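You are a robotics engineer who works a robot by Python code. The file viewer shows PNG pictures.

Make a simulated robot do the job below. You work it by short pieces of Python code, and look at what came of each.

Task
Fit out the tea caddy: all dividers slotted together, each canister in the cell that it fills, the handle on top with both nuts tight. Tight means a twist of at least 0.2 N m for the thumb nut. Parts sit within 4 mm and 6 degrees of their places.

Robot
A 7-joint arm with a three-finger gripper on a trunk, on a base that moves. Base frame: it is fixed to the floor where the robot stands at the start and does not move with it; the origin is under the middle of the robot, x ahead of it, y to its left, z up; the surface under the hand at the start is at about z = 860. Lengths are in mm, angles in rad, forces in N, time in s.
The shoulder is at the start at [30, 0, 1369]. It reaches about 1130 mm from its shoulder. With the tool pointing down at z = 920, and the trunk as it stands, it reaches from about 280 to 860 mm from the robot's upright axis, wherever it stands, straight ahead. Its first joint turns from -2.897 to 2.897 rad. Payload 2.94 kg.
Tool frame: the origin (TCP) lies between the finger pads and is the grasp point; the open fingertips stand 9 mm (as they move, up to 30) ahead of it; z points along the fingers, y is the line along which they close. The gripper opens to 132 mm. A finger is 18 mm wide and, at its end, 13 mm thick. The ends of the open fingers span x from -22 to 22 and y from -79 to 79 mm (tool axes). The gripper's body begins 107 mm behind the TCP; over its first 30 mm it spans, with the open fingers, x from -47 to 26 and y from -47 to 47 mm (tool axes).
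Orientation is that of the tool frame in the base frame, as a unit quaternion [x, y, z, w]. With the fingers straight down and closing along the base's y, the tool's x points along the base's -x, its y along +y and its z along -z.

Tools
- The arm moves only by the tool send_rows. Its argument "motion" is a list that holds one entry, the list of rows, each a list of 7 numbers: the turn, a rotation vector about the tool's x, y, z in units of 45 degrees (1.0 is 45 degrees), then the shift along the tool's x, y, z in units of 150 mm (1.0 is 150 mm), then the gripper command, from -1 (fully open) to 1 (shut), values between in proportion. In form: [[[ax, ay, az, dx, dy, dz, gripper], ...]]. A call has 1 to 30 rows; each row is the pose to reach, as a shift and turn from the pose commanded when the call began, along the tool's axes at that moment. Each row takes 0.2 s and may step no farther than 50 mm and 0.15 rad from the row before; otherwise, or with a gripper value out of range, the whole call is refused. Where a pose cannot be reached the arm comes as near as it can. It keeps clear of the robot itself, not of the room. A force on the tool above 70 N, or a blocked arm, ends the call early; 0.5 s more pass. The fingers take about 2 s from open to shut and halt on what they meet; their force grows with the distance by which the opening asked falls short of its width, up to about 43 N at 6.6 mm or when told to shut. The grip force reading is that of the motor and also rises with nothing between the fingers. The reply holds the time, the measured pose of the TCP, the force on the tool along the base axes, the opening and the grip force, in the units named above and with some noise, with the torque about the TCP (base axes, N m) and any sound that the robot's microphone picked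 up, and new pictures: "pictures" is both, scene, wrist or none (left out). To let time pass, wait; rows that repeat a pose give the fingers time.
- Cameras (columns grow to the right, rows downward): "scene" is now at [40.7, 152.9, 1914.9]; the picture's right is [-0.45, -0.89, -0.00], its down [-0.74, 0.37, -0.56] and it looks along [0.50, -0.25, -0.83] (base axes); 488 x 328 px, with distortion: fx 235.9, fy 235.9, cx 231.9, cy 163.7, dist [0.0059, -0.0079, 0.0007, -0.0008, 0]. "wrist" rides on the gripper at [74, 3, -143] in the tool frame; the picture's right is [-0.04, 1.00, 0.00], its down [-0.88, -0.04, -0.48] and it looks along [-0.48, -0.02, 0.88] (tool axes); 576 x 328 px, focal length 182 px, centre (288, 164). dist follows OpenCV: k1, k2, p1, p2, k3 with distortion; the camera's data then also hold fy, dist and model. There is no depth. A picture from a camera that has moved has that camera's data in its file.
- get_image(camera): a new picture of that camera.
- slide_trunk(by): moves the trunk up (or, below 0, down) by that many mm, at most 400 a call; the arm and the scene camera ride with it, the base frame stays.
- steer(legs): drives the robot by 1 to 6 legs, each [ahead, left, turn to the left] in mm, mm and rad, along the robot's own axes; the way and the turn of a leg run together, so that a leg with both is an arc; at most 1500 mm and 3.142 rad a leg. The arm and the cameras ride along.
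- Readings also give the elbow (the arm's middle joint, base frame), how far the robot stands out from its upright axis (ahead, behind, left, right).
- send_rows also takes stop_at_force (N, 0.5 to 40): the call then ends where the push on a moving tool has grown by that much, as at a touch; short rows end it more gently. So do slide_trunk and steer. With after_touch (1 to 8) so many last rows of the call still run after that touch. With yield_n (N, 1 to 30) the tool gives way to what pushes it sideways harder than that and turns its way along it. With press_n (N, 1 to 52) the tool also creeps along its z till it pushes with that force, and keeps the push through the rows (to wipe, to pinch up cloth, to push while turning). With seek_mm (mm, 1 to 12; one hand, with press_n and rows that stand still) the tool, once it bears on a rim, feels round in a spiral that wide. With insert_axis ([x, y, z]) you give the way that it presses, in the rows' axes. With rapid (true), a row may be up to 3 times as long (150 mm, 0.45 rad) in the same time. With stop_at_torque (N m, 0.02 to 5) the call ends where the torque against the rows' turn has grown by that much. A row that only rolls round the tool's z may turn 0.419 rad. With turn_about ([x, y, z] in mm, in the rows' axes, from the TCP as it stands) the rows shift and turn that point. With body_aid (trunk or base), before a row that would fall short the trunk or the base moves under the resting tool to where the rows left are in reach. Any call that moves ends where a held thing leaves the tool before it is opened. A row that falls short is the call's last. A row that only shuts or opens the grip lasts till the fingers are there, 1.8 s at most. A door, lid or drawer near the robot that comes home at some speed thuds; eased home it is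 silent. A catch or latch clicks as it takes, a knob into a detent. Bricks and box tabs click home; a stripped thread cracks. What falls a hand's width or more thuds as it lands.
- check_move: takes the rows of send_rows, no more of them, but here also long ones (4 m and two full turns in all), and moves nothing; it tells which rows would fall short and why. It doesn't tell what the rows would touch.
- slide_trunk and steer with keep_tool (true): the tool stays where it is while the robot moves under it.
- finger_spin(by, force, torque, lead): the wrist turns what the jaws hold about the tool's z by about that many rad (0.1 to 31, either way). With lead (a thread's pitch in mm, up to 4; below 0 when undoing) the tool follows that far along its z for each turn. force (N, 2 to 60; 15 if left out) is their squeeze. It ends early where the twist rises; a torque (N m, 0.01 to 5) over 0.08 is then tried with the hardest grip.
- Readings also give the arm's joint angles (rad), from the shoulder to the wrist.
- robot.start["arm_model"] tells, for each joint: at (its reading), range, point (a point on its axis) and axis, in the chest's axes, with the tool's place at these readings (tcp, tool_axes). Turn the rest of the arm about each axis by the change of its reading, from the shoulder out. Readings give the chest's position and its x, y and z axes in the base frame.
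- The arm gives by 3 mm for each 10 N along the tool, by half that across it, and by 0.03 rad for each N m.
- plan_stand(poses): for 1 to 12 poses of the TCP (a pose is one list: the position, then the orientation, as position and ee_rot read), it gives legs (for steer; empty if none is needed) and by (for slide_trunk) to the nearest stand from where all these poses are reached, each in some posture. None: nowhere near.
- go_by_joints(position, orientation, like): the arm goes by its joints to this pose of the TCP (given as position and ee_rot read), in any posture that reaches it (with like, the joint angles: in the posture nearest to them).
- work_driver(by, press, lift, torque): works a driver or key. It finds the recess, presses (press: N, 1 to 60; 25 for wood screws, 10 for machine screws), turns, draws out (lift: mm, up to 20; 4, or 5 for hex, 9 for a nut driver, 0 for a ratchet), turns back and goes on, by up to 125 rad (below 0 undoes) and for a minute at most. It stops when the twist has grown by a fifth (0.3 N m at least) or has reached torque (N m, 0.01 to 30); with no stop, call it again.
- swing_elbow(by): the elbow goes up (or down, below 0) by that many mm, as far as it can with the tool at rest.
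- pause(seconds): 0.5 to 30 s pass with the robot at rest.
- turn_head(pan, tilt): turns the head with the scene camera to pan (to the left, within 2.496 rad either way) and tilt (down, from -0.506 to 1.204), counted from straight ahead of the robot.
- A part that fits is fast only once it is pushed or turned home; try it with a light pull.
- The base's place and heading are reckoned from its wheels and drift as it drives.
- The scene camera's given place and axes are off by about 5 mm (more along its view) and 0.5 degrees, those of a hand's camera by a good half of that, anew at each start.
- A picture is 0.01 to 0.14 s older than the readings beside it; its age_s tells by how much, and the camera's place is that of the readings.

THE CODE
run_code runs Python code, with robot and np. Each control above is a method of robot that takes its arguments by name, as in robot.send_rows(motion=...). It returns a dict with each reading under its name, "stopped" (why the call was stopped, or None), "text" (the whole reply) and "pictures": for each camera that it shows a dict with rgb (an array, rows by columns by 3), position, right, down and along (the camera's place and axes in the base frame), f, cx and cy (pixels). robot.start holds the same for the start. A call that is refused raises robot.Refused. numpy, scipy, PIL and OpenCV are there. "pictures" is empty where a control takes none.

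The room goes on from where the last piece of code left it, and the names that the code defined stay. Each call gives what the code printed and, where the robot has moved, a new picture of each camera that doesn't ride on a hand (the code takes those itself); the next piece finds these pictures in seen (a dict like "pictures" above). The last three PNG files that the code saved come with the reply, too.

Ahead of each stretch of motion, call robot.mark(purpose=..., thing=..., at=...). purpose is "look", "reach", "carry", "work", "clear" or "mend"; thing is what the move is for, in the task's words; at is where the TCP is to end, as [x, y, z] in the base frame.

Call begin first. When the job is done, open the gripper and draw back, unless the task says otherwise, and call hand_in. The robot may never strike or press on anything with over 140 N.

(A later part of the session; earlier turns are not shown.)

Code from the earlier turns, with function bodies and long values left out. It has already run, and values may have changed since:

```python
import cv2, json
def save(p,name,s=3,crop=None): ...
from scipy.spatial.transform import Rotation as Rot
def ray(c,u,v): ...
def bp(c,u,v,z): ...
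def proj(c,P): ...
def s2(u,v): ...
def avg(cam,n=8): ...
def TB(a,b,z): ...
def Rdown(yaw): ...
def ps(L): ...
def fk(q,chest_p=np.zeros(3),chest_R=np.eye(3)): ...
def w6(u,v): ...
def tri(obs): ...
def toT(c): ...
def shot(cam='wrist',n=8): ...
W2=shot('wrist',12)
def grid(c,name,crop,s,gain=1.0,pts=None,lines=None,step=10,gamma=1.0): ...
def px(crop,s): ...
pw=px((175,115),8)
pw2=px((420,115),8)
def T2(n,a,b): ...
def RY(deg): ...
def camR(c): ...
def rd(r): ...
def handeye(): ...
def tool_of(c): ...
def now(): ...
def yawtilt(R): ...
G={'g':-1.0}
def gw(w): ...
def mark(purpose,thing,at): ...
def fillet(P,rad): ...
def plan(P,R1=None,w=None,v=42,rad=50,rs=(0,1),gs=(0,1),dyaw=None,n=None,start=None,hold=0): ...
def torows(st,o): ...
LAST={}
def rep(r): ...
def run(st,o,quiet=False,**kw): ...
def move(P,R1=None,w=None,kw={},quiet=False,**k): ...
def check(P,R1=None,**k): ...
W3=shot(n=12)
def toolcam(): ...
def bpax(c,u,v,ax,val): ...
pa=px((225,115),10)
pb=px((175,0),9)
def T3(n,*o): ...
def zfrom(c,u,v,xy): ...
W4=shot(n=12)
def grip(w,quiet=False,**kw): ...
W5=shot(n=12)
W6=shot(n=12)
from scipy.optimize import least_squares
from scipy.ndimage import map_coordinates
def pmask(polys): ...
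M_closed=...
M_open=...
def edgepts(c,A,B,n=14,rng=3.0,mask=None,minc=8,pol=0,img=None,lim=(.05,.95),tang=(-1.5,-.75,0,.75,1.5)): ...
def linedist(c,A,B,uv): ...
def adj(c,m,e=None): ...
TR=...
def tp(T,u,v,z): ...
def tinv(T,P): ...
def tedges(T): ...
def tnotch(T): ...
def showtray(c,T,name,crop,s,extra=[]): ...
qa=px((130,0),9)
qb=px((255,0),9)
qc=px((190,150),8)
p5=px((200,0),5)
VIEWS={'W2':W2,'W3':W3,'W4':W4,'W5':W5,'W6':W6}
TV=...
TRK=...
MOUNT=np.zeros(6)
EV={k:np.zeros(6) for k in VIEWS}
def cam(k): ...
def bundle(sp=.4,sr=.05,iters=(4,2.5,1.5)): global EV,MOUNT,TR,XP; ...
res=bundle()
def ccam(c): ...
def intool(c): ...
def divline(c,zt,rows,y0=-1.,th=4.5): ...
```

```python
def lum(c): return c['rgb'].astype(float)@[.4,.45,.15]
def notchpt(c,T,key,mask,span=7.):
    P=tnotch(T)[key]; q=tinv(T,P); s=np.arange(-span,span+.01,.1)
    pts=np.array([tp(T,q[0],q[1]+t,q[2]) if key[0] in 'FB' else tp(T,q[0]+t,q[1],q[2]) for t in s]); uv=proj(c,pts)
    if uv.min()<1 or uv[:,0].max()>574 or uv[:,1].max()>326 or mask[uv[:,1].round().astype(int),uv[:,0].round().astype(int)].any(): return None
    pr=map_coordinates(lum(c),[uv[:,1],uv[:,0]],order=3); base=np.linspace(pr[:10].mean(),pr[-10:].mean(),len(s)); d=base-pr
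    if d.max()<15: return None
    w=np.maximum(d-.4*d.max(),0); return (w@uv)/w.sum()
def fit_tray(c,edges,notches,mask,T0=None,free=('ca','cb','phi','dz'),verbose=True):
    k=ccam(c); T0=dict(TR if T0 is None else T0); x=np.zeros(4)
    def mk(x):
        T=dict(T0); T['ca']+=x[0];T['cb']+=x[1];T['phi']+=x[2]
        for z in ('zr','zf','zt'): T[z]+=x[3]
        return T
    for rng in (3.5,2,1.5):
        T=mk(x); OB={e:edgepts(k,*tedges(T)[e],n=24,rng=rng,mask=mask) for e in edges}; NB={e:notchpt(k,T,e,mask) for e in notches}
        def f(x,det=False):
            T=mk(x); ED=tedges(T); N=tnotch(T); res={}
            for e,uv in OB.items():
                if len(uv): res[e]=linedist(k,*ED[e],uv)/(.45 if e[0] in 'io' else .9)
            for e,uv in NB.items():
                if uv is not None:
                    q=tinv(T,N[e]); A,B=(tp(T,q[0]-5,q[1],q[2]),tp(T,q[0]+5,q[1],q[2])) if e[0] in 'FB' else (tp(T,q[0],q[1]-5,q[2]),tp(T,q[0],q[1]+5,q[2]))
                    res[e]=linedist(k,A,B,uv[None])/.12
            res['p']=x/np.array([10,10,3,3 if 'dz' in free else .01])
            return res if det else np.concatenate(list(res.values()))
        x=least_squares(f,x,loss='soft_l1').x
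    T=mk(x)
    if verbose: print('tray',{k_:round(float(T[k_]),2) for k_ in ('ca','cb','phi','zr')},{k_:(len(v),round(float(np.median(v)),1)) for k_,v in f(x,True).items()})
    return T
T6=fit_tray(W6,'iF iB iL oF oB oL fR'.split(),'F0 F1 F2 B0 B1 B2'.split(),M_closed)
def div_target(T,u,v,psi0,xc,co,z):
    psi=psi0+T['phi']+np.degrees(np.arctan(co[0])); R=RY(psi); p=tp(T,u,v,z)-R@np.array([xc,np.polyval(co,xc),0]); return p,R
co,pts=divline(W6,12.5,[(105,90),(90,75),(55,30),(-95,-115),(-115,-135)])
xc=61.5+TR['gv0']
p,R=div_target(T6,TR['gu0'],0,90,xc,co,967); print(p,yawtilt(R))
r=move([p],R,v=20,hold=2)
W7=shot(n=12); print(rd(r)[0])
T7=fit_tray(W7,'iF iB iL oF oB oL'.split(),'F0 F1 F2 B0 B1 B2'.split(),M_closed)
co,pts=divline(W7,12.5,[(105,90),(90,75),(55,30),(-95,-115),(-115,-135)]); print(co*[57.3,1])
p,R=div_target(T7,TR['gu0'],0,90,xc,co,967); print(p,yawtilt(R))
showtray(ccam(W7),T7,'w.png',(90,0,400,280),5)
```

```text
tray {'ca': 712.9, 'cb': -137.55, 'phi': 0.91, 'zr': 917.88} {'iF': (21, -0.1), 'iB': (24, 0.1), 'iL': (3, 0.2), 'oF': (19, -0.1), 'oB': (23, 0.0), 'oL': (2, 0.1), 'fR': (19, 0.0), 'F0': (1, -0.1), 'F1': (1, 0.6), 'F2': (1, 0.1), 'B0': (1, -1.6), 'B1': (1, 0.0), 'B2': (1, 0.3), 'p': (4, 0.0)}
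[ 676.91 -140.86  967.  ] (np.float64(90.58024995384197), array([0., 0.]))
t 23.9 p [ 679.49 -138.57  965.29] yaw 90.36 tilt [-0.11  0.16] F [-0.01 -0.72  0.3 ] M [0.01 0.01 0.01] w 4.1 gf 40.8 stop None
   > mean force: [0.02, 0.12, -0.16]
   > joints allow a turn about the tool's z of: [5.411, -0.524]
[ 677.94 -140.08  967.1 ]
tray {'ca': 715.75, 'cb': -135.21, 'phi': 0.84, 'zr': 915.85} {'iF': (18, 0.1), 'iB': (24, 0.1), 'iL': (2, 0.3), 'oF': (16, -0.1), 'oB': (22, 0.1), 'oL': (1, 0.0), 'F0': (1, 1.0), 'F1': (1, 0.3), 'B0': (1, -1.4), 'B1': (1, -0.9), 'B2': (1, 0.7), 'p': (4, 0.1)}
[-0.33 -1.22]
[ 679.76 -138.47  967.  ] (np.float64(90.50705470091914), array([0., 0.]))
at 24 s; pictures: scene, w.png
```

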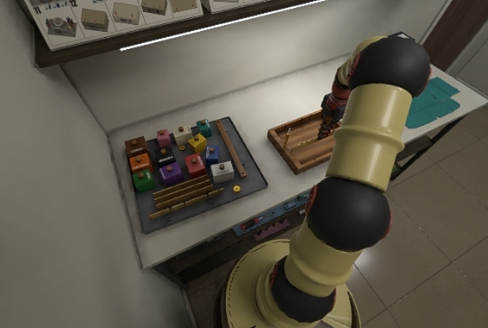

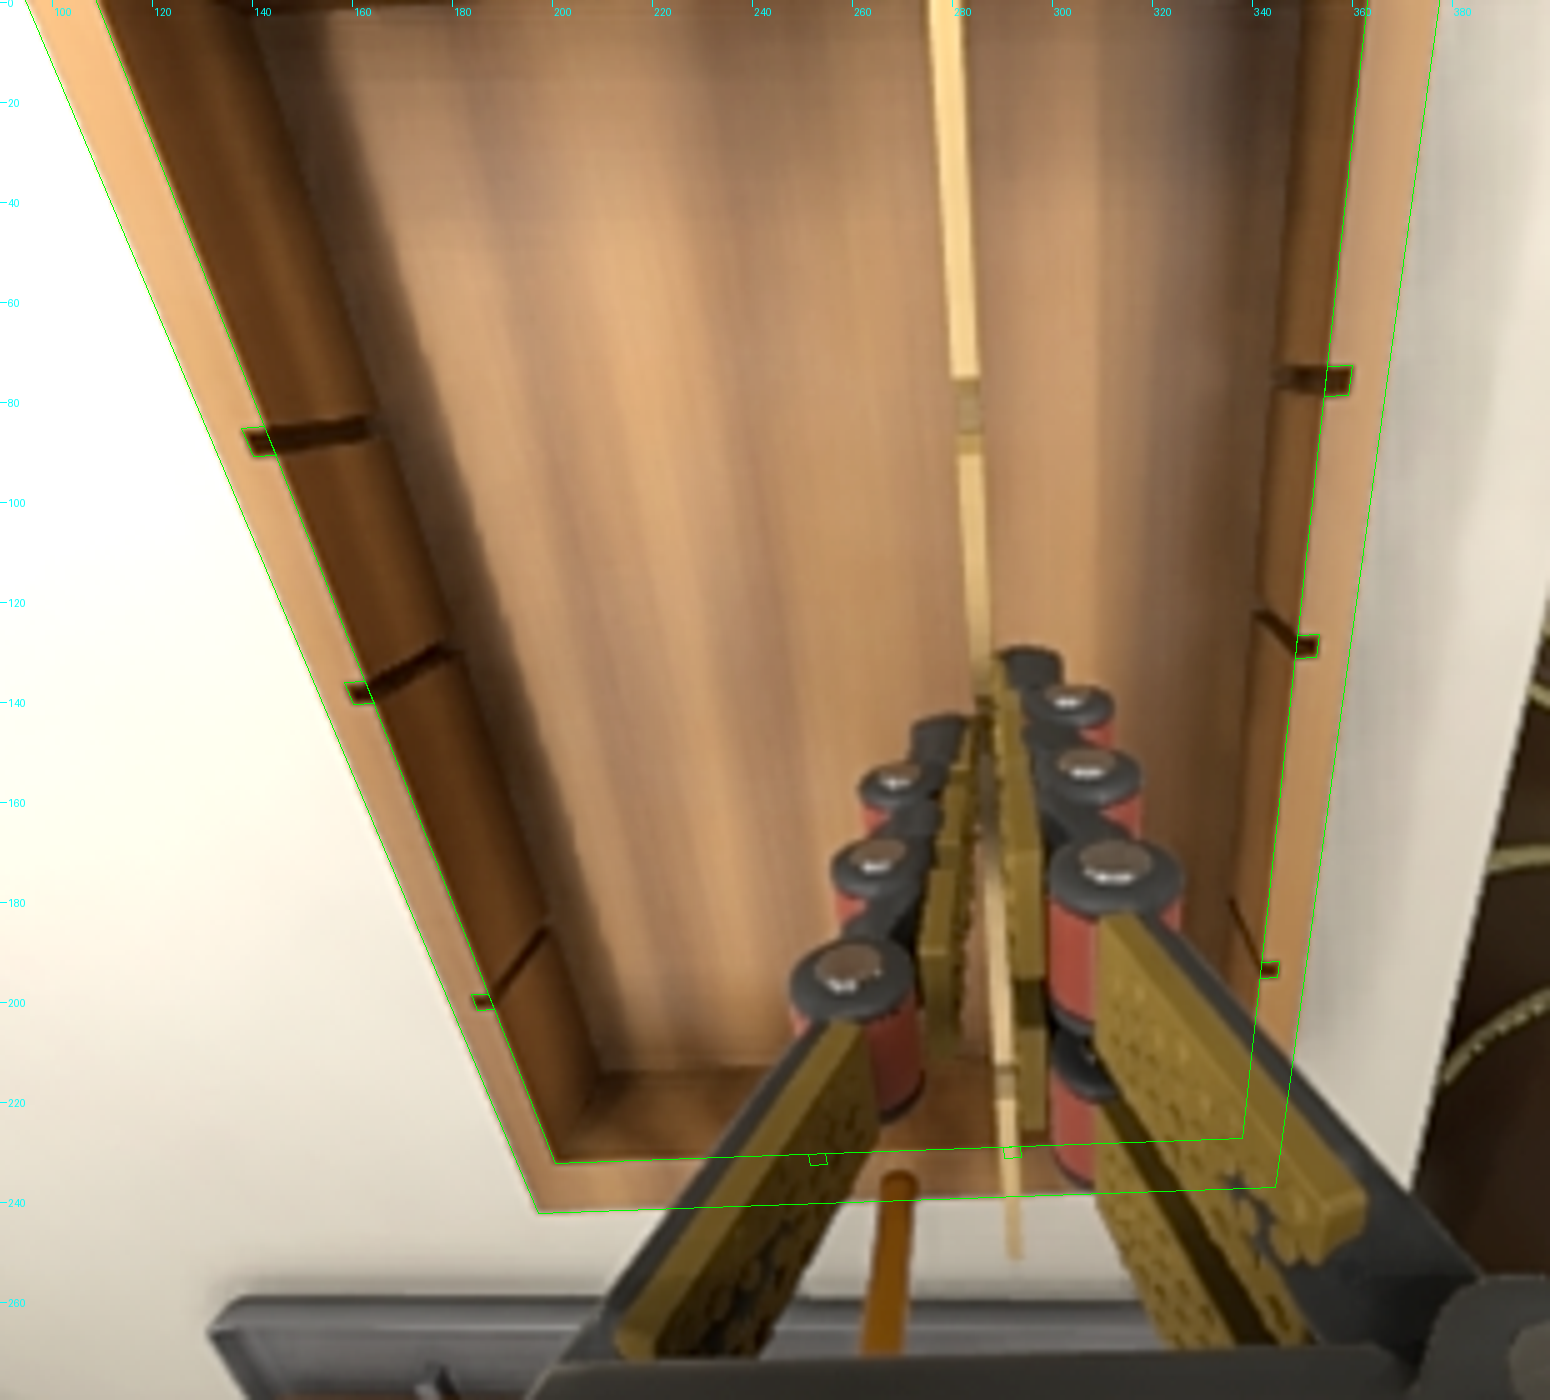

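```python
mark('carry','long divider',[679.7,-138.5,919])
st,o=plan([[p[0],p[1],961],[p[0],p[1],915]],R,v=6,rad=1,rs=(0,.1))
r=run(st,o,stop_at_force=5)
W8=shot(n=8); print(rd(r)[0])
T8=fit_tray(W8,'iF iB iL oF oB oL'.split(),'F0 F1 F2 B0 B1 B2'.split(),M_closed,T0=T7)
print(tinv(T8,tool_of(W8)[0]),tool_of(W8)[0][2]-T8['zr'])
showtray(ccam(W8),T8,'w.png',(50,0,420,290),4)
```

```text
t 26.7 p [ 678.16 -141.32  922.53] yaw 90.58 tilt [0.17 0.14] F [-2.72 -0.59  0.2 ] M [-0.15  0.1  -0.06] w 4.1 gf 40.5 stop stopped in row 11: the force on the tool changed by as much as was asked; the commanded pose now lies on the row's line, as far along as the tool got
   > joints allow a turn about the tool's z of: [5.411, -0.524]
   > stopped in row 11: the force on the tool changed by as much as was asked; the commanded pose now lies on the row's line, as far along as the tool got
[ 678.13 -140.56  920.9 ]
tray {'ca': 713.73, 'cb': -137.66, 'phi': 0.9, 'zr': 916.1} {'iF': (15, 0.0), 'iB': (23, 0.1), 'iL': (1, 1.1), 'oF': (15, -0.1), 'oB': (22, 0.0), 'F0': (1, -0.1), 'F1': (1, 1.1), 'B0': (1, -1.1), 'B1': (1, -0.2), 'B2': (1, 1.5), 'p': (4, -0.1)}
[-35.62  -3.1  922.53] 6.431261155717948
at 27 s; pictures: scene, w.png
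```

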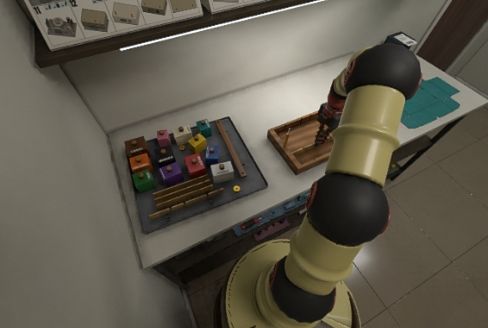

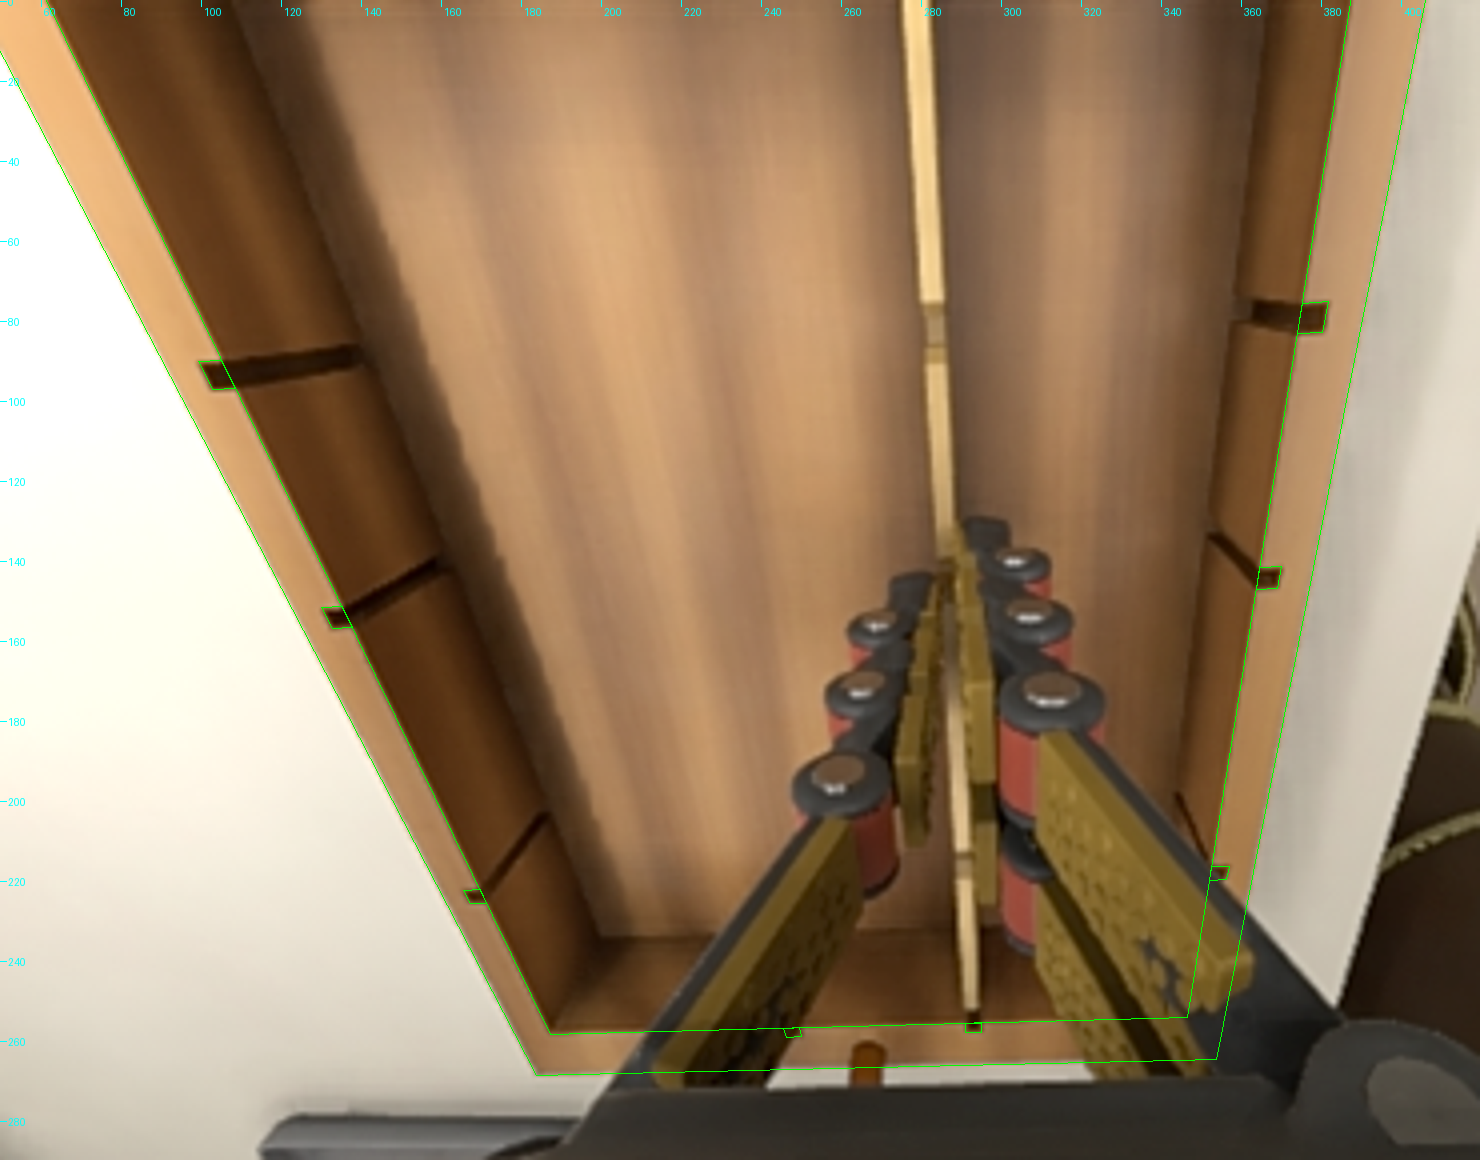

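```python
VIEWS['W7']=W7; VIEWS['W8']=W8
def addview(name,c,T,edges,notches,mask):
    VIEWS[name]=c; k=ccam(c); N={e:notchpt(k,T,e,mask) for e in notches}
    TV[name]=dict(mask=mask,edges=edges,notch={e:uv for e,uv in N.items() if uv is not None})
    EV[name]=np.r_[0,0,0,TR['ca']-T['ca'],TR['cb']-T['cb'],TR['zr']-T['zr']]
addview('W7',W7,T7,'iF iB iL oF oB oL fB fF fL'.split(),'F0 F1 F2 B0 B1 B2'.split(),M_closed)
addview('W8',W8,T8,'iF iB iL oF oB oL fB fF fL'.split(),'F0 F1 F2 B0 B1 B2'.split(),M_closed)
p0,_=now()
mark('clear','long divider',[p0[0],p0[1],990])
r=grip(12,quiet=True)
mark('reach','second long divider',[658.5,465,914])
r=move([[p0[0],p0[1],1000],[625,0,1015],[658.5,465,1005],[658.5,465,945]],RY(87.3),rad=55,rs=(.2,.8),hold=2)
W9=shot(n=10); print(rd(r)[0])
for zt in (41,44):
    co,pts=divline(W9,zt,[(110,90),(70,45),(45,25),(-100,-120),(-120,-138)]); print(zt,co*[57.3,1],pts)
grid(W9,'w.png',(180,0,356,280),5,1.6)
```

```text
t 32.8 p [654.46 463.96 945.31] yaw 87.34 tilt [-0.07 -0.17] F [-0.03 -0.5  -0.1 ] M [ 0.    0.   -0.02] w 12.0 gf 0.1 stop None
   > mean force: [-0.12, 0.03, -0.24]
   > joints allow a turn about the tool's z of: [4.189, -1.745]
[654.68 464.91 945.4 ]
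41 [ 0.14 -1.57] [[101.79  -1.32   2.74]
 [ 36.43  -1.48   2.35]]
44 [ 0.02 -1.32] [[101.79  -1.41   2.78]
 [ 61.07  -0.95   3.37]
 [ 35.72  -1.52   2.49]]
at 33 s; pictures: scene, w.png
```

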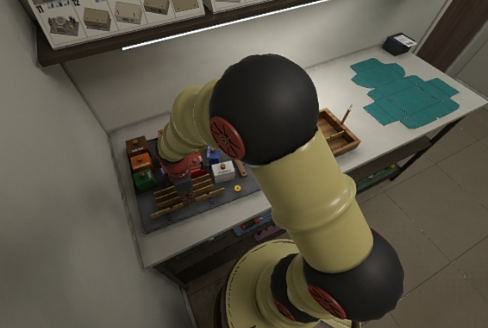

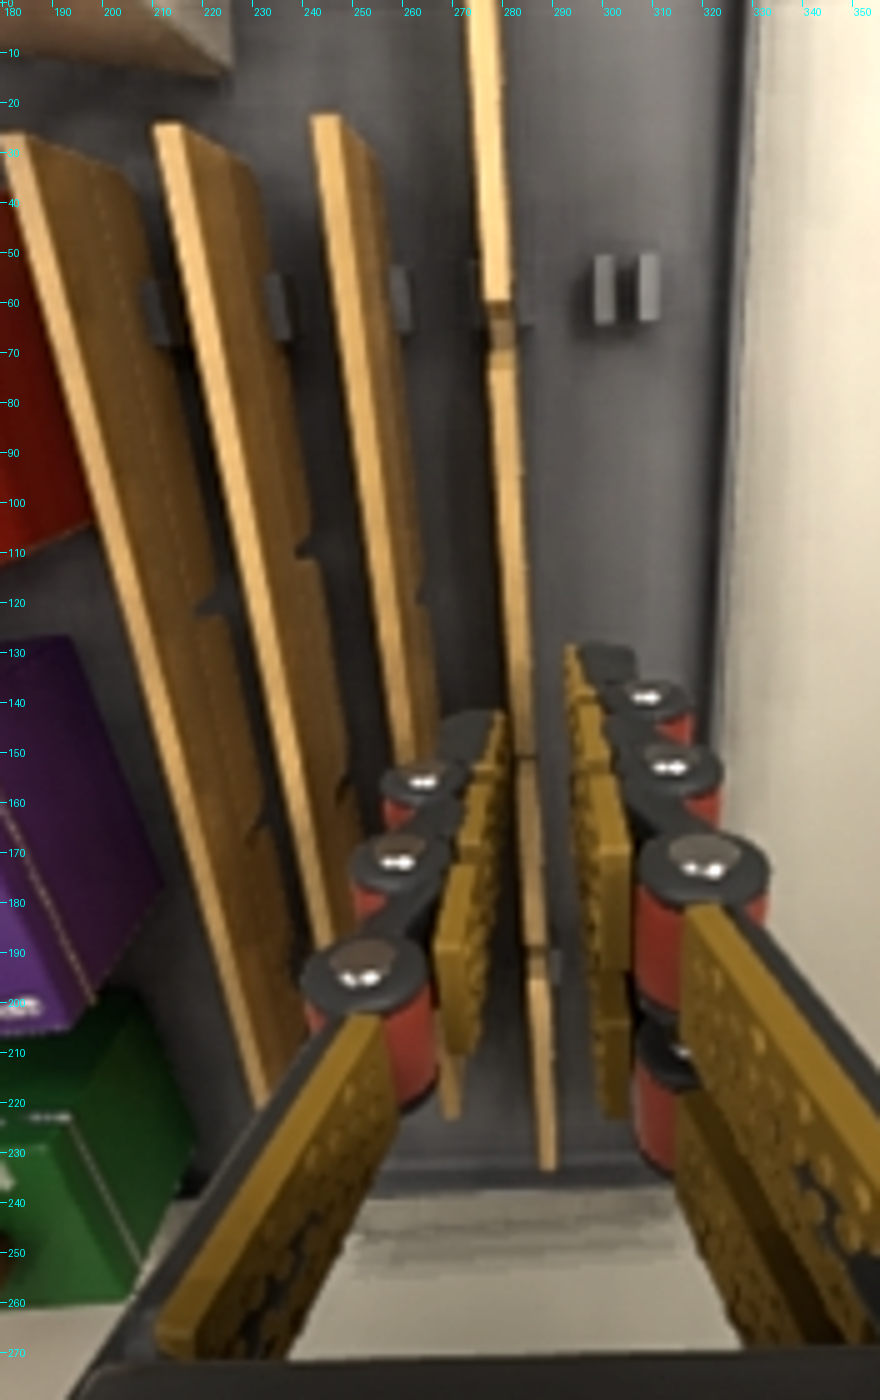

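```python
def divline(c,zt,xs,y0=-1.,span=4.,th=4.,slope=0.):
    k=intool(c); L=lum(c); ys=np.arange(-span-4,span+4.01,.05); pts=[]
    for x in xs:
        pr=np.zeros(len(ys))
        for dx in np.linspace(-4,4,7):
            uv=proj(k,np.c_[np.full(len(ys),x+dx),y0+slope*x+ys,np.full(len(ys),zt)]); pr+=map_coordinates(L,[uv[:,1],uv[:,0]],order=3,mode='nearest')/7
        g=np.gradient(pr); h=int(round(th/2/.05)); sc=g[:-2*h]-g[2*h:]; i=int(np.argmax(sc[20:-20]))+20+h
        def cen(gg,j):
            w=np.maximum(gg[j-20:j+21]-.5*gg[j-20:j+21].max(),0); return (w@ys[j-20:j+21])/max(w.sum(),1e-9)
        e0,e1=cen(g,i-h),cen(-g,i+h); pts.append([x,y0+slope*x+(e0+e1)/2,e1-e0,sc[i-h]*20])
    pts=np.array(pts); s=least_squares(lambda q:(np.polyval(q,pts[:,0])-pts[:,1])/.15,[0,np.median(pts[:,1])],loss='cauchy'); return s.x,pts
co,pts=divline(W9,44,[110,100,90,60,45,30,-90,-105,-120,-135]); print(co*[57.3,1]); print(pts)
print(divline(W6,12.5,[100,90,80,45,35,-100,-115,-130])[0]*[57.3,1])
k=intool(W9); q5=px((180,0),5); print([bpax(k,*uv,2,44) for uv in (q5(497,300),q5(502,368),q5(548,1170))])
CMDR=now()[1]
def torows(st,o):
    p0,Rs=st
    return [[float(x) for x in np.r_[Rot.from_matrix(Rs.T@R).as_rotvec()/(np.pi/4),CMDR.T@(p-p0)/150.,g]] for p,R,g in o]
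def run(st,o,quiet=False,**kw):
    global CMDR
    while o:
        part,o=o[:30],o[30:]
        r=robot.send_rows(motion=[torows(st,part)],**kw); G['g']=float(part[-1][2]); CMDR=CMDR@st[1].T@part[-1][1]; st=part[-1][:2]
        if r['stopped']: break
    e=Rot.from_matrix(CMDR.T@now()[1]).as_rotvec(); CMDR=CMDR@Rot.from_rotvec(e*(.25 if np.linalg.norm(e)<.025 else 1)).as_matrix()
    LAST['r']=r
    if not quiet: rep(r)
    return r
```

```text
[-0.11 -4.84]
[[ 110.     -4.97    4.49  139.56]
 [ 100.     -5.09    4.29  153.21]
 [  90.     -4.99    4.61  133.34]
 [  60.     -4.95    4.54  106.81]
 [  45.     -4.99    4.39  116.94]
 [  30.     -4.91    4.5    92.34]
 [ -90.     -4.39    4.82   56.08]
 [-105.     -4.74    4.5    56.79]
 [-120.     -4.29    4.6    43.91]
 [-135.     -4.61    4.52   52.27]]
[-0.29 -1.28]
[array([78.37, -5.06, 44.  ]), array([67.44, -4.86, 44.  ]), array([-145.09,   -4.77,   44.  ])]
at 33 s; pictures: none, as the robot has not moved
```

```python
p0,Rn=now(); y0,_=yawtilt(Rn)
q=p0+Rn@np.array([-1.5,-3.6,0])
r=move([[q[0],q[1],p0[2]-9],[q[0],q[1],p0[2]-30.5]],RY(y0-.2),w=8.8,v=8,rad=5,rs=(0,.3),gs=(0,.05),kw=dict(stop_at_force=6))
if not r['stopped']:
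    r=grip(0); W10=shot(n=6); grid(W10,'w2.png',(180,0,356,280),4,1.6)
    p0,_=now(); tgt=tp(TR,TR['gu1'],2,1010)
    mark('carry','second long divider',[tgt[0],tgt[1],922])
    r=move([[p0[0],p0[1],1060],[690,200,1110],[tgt[0],tgt[1],1110],tgt],RY(-89.4),rad=60,dyaw=-89.4-yawtilt(now()[1])[0],rs=(.13,.8),hold=2)
    W11=shot(n=12); print(rd(r)[0],r['joint angles'])
    T11=fit_tray(W11,'iF iB iR iL oF oB oR'.split(),'F0 F1 F2 B0 B1 B2'.split(),M_closed)
    showtray(ccam(W11),T11,'w.png',(170,0,450,280),5)
```

```text
t 34.7 p [658.23 464.73 915.12] yaw 87.25 tilt [-0.15  0.21] F [ 0.11 -0.17  0.4 ] M [0.   0.   0.01] w 8.8 gf 0.0 stop None
   > joints allow a turn about the tool's z of: [4.189, -1.745]
t 35.6 p [660.02 465.84 915.36] yaw 87.32 tilt [-0.07  0.26] F [-0.34 -0.58 -0.8 ] M [-0.01  0.    0.03] w 4.0 gf 36.9 stop None
   > mean force: [0.11, 0.01, 0.11]
   > joints allow a turn about the tool's z of: [4.189, -1.745]
t 44.5 p [ 736.28 -135.79 1009.  ] yaw -89.12 tilt [-0.04  0.07] F [ 0.6  -0.92 -0.9 ] M [0.02 0.01 0.01] w 4.0 gf 40.2 stop None
   > mean force: [0.18, -0.06, -0.24]
   > joints allow a turn about the tool's z of: [2.094, -3.665]
[ 736.3  -135.92 1009.5 ] [0.766, 0.449, 0.422, 1.264, 0.003, 1.002, 0.803]
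tray {'ca': 712.27, 'cb': -138.91, 'phi': 0.97, 'zr': 916.67} {'iF': (24, -0.0), 'iB': (21, 0.1), 'iR': (2, -0.3), 'oF': (23, -0.1), 'oB': (19, -0.0), 'oR': (1, -0.5), 'F0': (1, 1.0), 'F1': (1, -0.6), 'F2': (1, 1.2), 'B0': (1, -1.7), 'B1': (1, -1.1), 'B2': (1, 0.4), 'p': (4, -0.1)}
at 45 s; pictures: scene, w2.png, w.png
```

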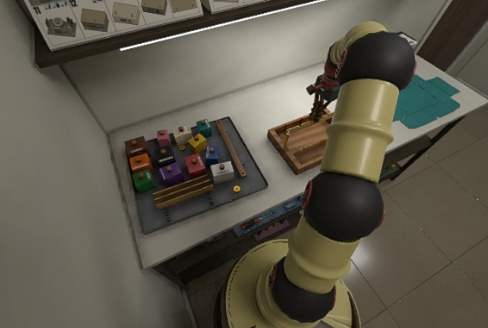

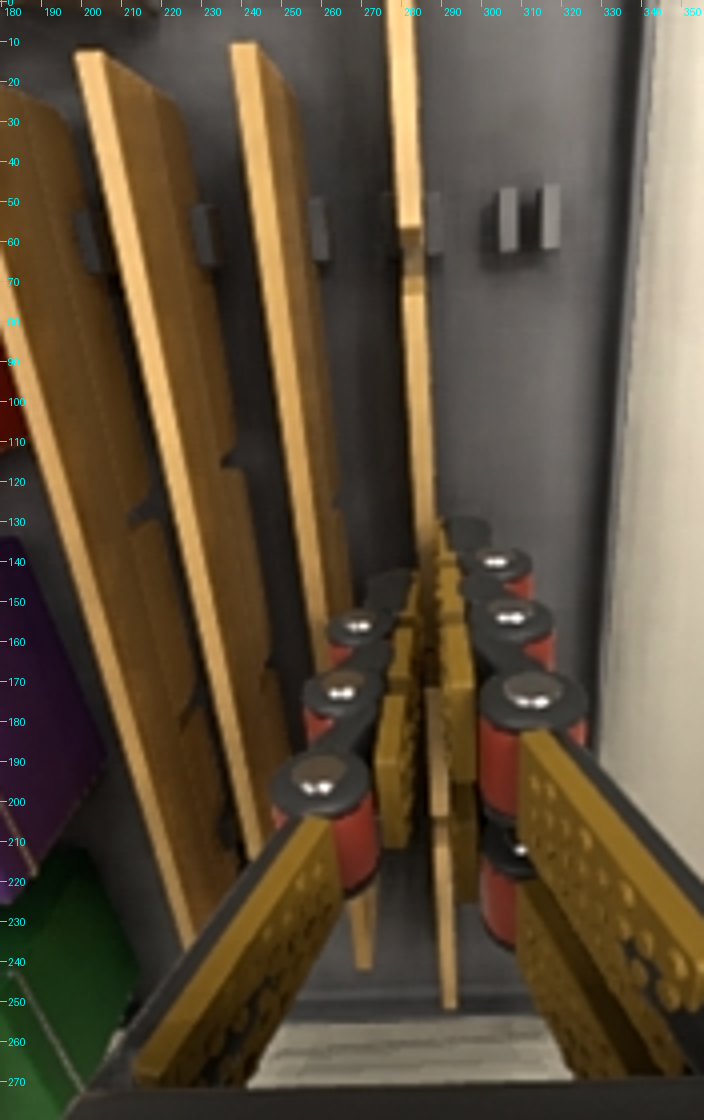

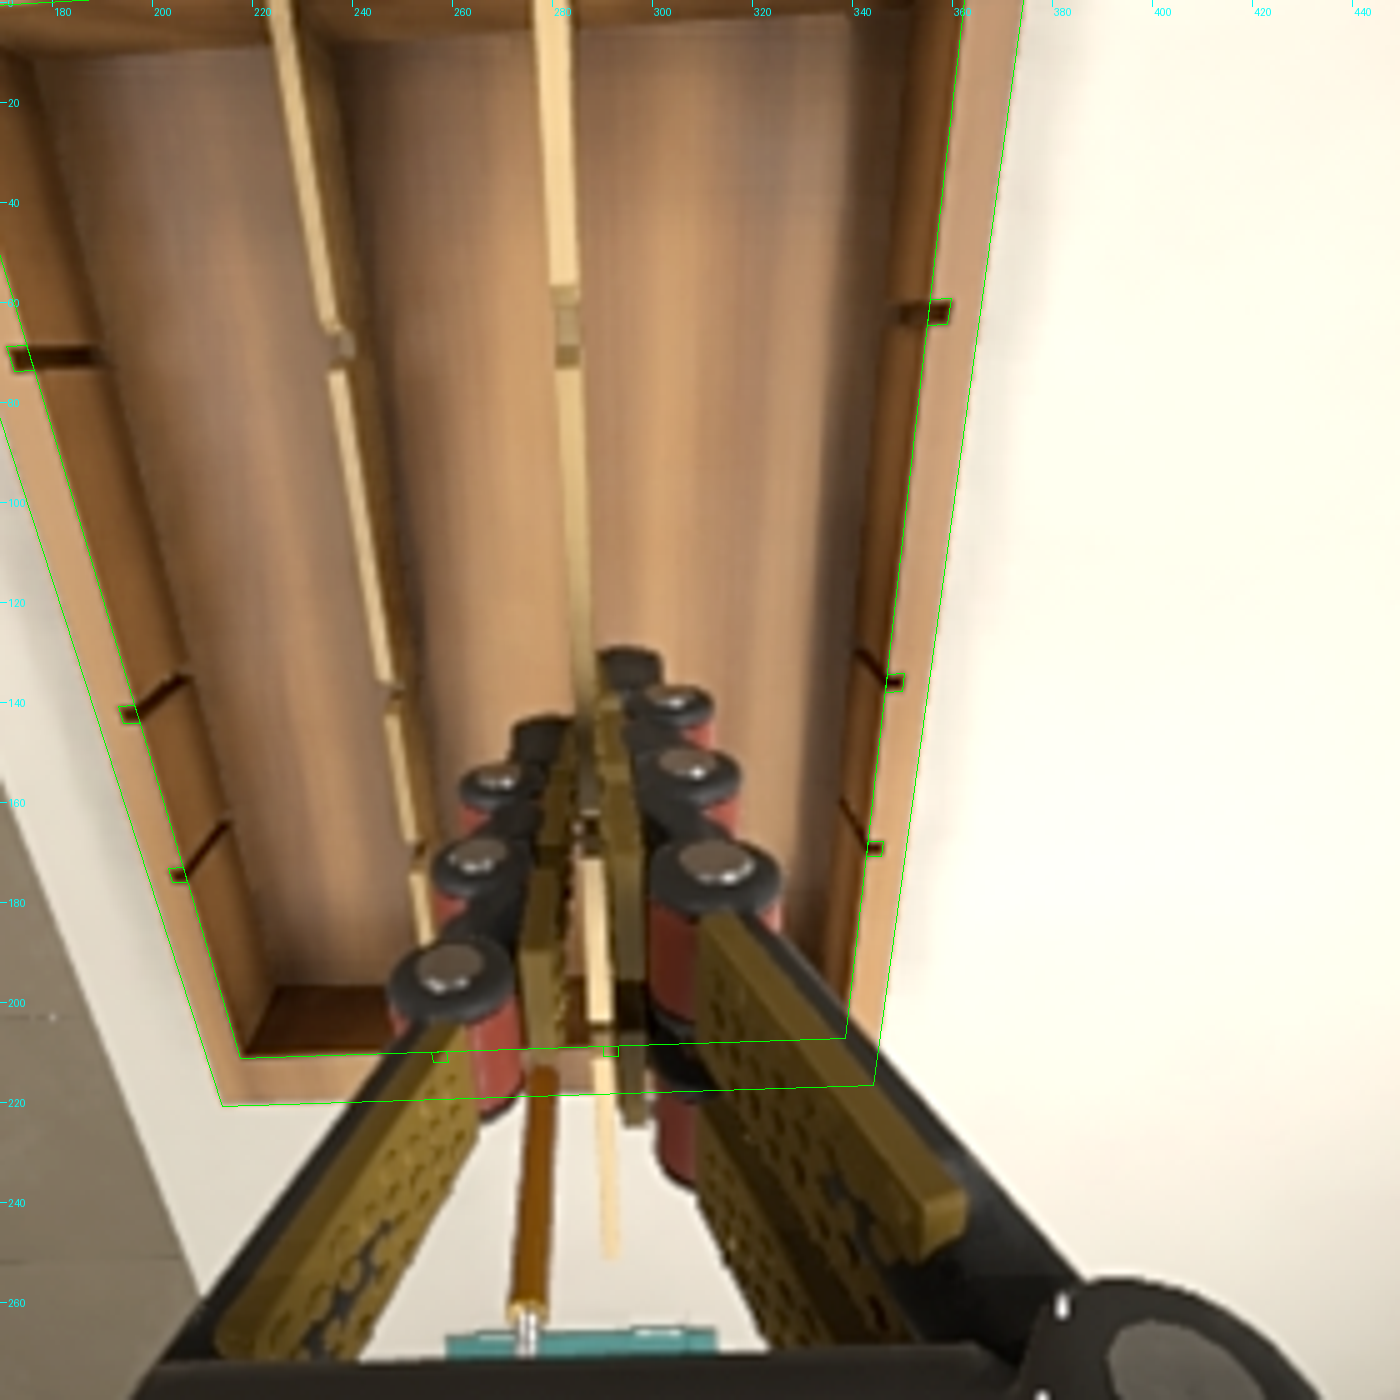

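```python
addview('W11',W11,T11,'iF iB iR oF oB oR fL fR fF fB'.split(),'F0 F1 F2 B0 B1 B2'.split(),M_closed)
res=bundle(sp=1.1,sr=.08,iters=(2,1.5))
def divline2(c,zt,xs,y0=-1.2,span=1.5,th=4.):
    k=intool(c); I=c['rgb'].astype(float); ys=np.arange(-span-4,span+4.01,.05); pts=[]
    for x in xs:
        pr=np.zeros((len(ys),3))
        for dx in np.linspace(-4,4,5):
            uv=proj(k,np.c_[np.full(len(ys),x+dx),y0+ys,np.full(len(ys),zt)])
            for ch in range(3): pr[:,ch]+=map_coordinates(I[...,ch],[uv[:,1],uv[:,0]],order=3,mode='nearest')/5
        g=np.linalg.norm(np.gradient(pr,axis=0),axis=1); h=int(round(th/2/.05)); sc=g[:-2*h]*g[2*h:]; i=int(np.argmax(sc[20:-20]))+20+h
        def cen(j):
            w=np.maximum(g[j-20:j+21]-.5*g[j-20:j+21].max(),0); return (w@ys[j-20:j+21])/max(w.sum(),1e-9)
        e0,e1=cen(i-h),cen(i+h); pts.append([x,y0+(e0+e1)/2,e1-e0])
    pts=np.array(pts); s=least_squares(lambda q:(np.polyval(q,pts[:,0])-pts[:,1])/.15,[0,np.median(pts[:,1])],loss='cauchy'); return s.x,pts
co,pts=divline2(W11,13,[105,95,85,60,50,40,-100,-115,-130]); print(co*[57.3,1],pts[:,1:].T)
k=intool(W11); q5=px((170,0),5)
for zt in (12,14): print([bpax(k,*uv,2,zt)[0].round(1) for uv in (q5(565,284),q5(568,367),q5(602,1020),q5(604,1060),q5(612,1259))])
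T11=fit_tray(W11,'iF iB iR oF oB oR fL'.split(),'F0 F1 F2 B0 B1 B2'.split(),M_closed)
# height of the first divider's top
k=ccam(W11)
for uv in (q5(282,10),q5(325,320),q5(339,375),q5(384,670),q5(408,830)):
    d=ray(k,*uv); p_=k['position']; u0=tinv(T11,p_)[0]; u1=tinv(T11,p_+d)[0]; t=(TR['gu0']-u0)/(u1-u0); print(tinv(T11,p_+t*d)-[0,0,T11['zr']])
```

```text
{'ca': 713.21, 'cb': -137.85, 'phi': 0.83, 'hu': 104.05, 'hv': 139.24, 'ou': 115.86, 'ov': 161.28, 'zr': 915.04, 'zf': 875.87, 'zt': 867.78, 'gu0': -35.09, 'gu1': 24.03, 'gv0': -64.7, 'gv1': -12.05, 'gv2': 76.63, 'gd': 4.68}
sd [0.7  0.68 0.14 0.52 0.69 0.58 0.81 3.25 3.33 3.68 0.71 0.57 0.36 0.18 0.44 0.16]
mount [-0.   -0.23 -0.01  1.13 -0.77 -0.6 ] [0.06 0.1  0.12 0.75 1.56 2.66]
{'W2': array([-0.02, -0.01, -0.04, -0.08, -0.32, -0.1 ]), 'W3': array([-0.01, -0.01,  0.02,  0.37, -0.29, -0.16]), 'W4': array([ 0.  ,  0.01, -0.01, -1.09, -0.26,  0.19]), 'W5': array([ 0.01, -0.01, -0.01,  0.45,  0.76,  0.12]), 'W6': array([-0.  , -0.02, -0.  ,  0.82,  0.51, -1.  ]), 'W7': array([-0.07,  0.02,  0.07, -1.82, -1.64,  0.76]), 'W8': array([0.03, 0.01, 0.03, 0.08, 0.53, 0.06]), 'W11': array([-0.02,  0.  , -0.05,  0.31,  0.19,  0.01])}
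{'S1r': array([678.92, 357.26, 908.5 ]), 'S3l': array([738.33, 572.05, 911.08]), 'L2l': array([665.62, 612.08, 897.61]), 'L2s': array([655.01, 384.6 , 900.18]), 'L1s': array([630.58, 397.88, 900.01]), 'postL': array([ 711.33,   14.71, 1001.4 ])}
[ 0.18 -0.29] [[-0.02 -0.06 -0.06 -0.06 -0.06 -0.03 -0.63 -0.56 -0.84]
 [ 4.29  4.11  4.04  3.88  3.62  3.48  4.7   4.43  4.85]]
[np.float64(80.7), np.float64(69.8), np.float64(-59.3), np.float64(-71.0), np.float64(-140.3)]
[np.float64(80.8), np.float64(69.7), np.float64(-61.0), np.float64(-72.9), np.float64(-143.1)]
tray {'ca': 712.91, 'cb': -138.02, 'phi': 0.9, 'zr': 914.93} {'iF': (24, 0.0), 'iB': (22, 0.0), 'iR': (2, -0.2), 'oF': (23, -0.0), 'oB': (19, -0.1), 'oR': (1, -0.4), 'fL': (15, -0.1), 'F0': (1, 1.6), 'F1': (1, -0.1), 'F2': (1, 0.6), 'B0': (1, -0.9), 'B1': (1, -0.2), 'B2': (1, -0.0), 'p': (4, -0.0)}
[-35.09 138.39 -10.07]
[-35.09  81.47  -4.52]
[-35.09  69.74  -9.41]
[-35.09  -4.82  -7.51]
[-35.09 -55.27  -5.73]
at 45 s; pictures: none, as the robot has not moved
```

```python
print(divline2(W10,13,[105,95,85,60,50,40,-100,-115,-130])[0]*[57.3,1])
xc=75.25-TR['gv2']
p,R=div_target(T11,TR['gu1'],0,-90,xc,co,T11['zr']+52); print(p,yawtilt(R))
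r=move([p],R,v=20,hold=2)
W12=shot(n=12)
T12=fit_tray(W12,'iF iB iR oF oB oR'.split(),'F0 F1 F2 B0 B1 B2'.split(),M_closed)
co,pts=divline2(W12,13,[105,95,85,60,50,40,-45,-50,-85,-100,-115,-130]); print(co*[57.3,1],pts[:,1:].T)
p,R=div_target(T12,TR['gu1'],0,-90,xc,co,967); print(p,yawtilt(R))
showtray(ccam(W12),T12,'w.png',(130,0,420,280),5)
```

```text
[ 0.01 -0.31]
[ 737.21 -136.25  966.93] (np.float64(-88.92546311132156), array([0., 0.]))
t 45.8 p [ 737.87 -135.89  968.6 ] yaw -89.07 tilt [-0.1  -0.09] F [-0.27  0.42  0.2 ] M [0.   0.05 0.  ] w 4.0 gf 40.4 stop None
   > mean force: [0.34, 0.21, -0.18]
   > joints allow a turn about the tool's z of: [2.094, -3.665]
tray {'ca': 713.32, 'cb': -138.16, 'phi': 0.9, 'zr': 914.57} {'iF': (24, -0.1), 'iB': (19, -0.1), 'iR': (1, 0.1), 'oF': (22, -0.0), 'oB': (17, 0.0), 'F0': (1, 0.1), 'F1': (1, -0.8), 'F2': (1, 1.9), 'B0': (1, 0.9), 'B1': (1, -0.5), 'B2': (1, -0.8), 'p': (4, -0.0)}
[ 0.13 -0.25] [[-0.03 -0.07 -0.13 -0.08 -0.12 -0.15 -0.25 -0.13 -0.42 -0.49 -0.57 -0.77]
 [ 4.21  4.1   3.94  3.94  3.72  3.81  4.37  4.65  4.8   4.19  3.5   4.88]]
[ 737.58 -136.39  967.  ] (np.float64(-88.96474567735687), array([0., 0.]))
at 46 s; pictures: scene, w.png
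```

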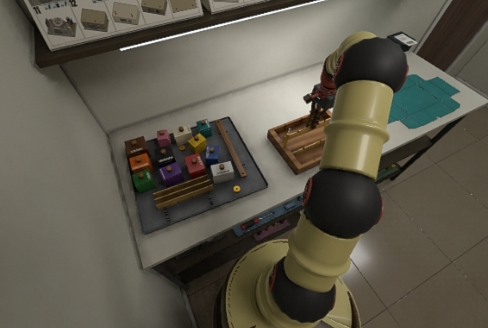

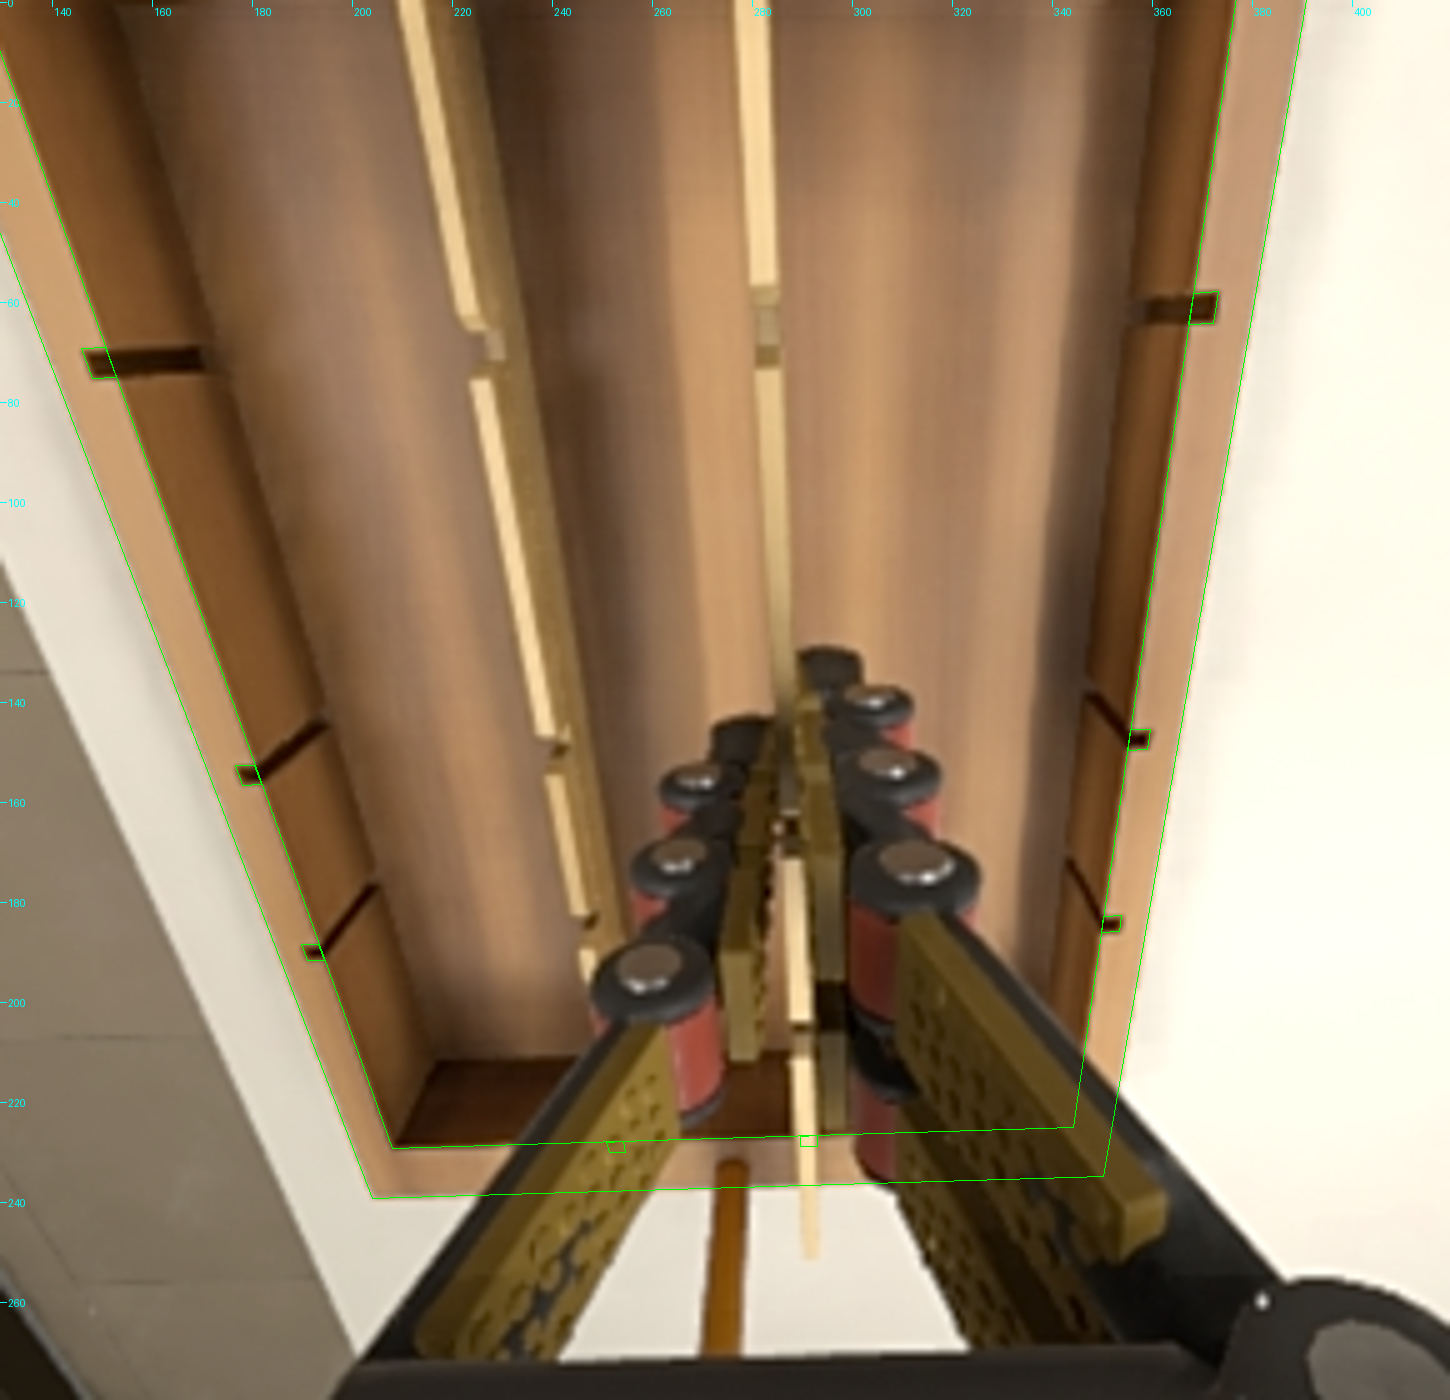

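```python
addview('W12',W12,T12,'iF iB iR oF oB oR fR fF fB'.split(),'F0 F1 F2 B0 B1 B2'.split(),M_closed)
zr=T12['zr']
st,o=plan([[p[0],p[1],zr+47],[p[0],p[1],zr+2]],R,v=6,rad=1,rs=(0,.1))
r=run(st,o,stop_at_force=6)
W13=shot(n=8)
T13=fit_tray(W13,'iF iB iR oF oB oR'.split(),'F0 F1 F2 B0 B1 B2'.split(),M_closed,T0=T12)
print(tinv(T13,tool_of(W13)[0]),tool_of(W13)[0][2]-T13['zr'])
showtray(ccam(W13),T13,'w.png',(90,0,460,290),4)
# slots of the short dividers, seen earlier
grid(W4,'w2.png',(130,0,290,240),6,1.8,gamma=.8)
```

```text
t 48.7 p [ 735.72 -135.46  922.25] yaw -89.25 tilt [0.01 0.04] F [ 0.39  0.14 -0.4 ] M [ 0.04 -0.04  0.05] w 4.0 gf 40.4 stop stopped in row 11: the force on the tool changed by as much as was asked; the commanded pose now lies on the row's line, as far along as the tool got
   > joints allow a turn about the tool's z of: [2.094, -3.665]
   > stopped in row 11: the force on the tool changed by as much as was asked; the commanded pose now lies on the row's line, as far along as the tool got
tray {'ca': 712.19, 'cb': -137.51, 'phi': 0.81, 'zr': 914.32} {'iF': (23, -0.2), 'iB': (17, 0.1), 'oF': (21, -0.1), 'oB': (16, -0.1), 'F0': (1, 1.1), 'F1': (1, 0.1), 'F2': (1, 1.3), 'B0': (1, -0.0), 'B1': (1, -1.4), 'B2': (1, -0.9), 'p': (4, -0.1)}
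[ 23.55   1.72 922.25] 7.92644426864365
at 49 s; pictures: scene, w.png, w2.png
```

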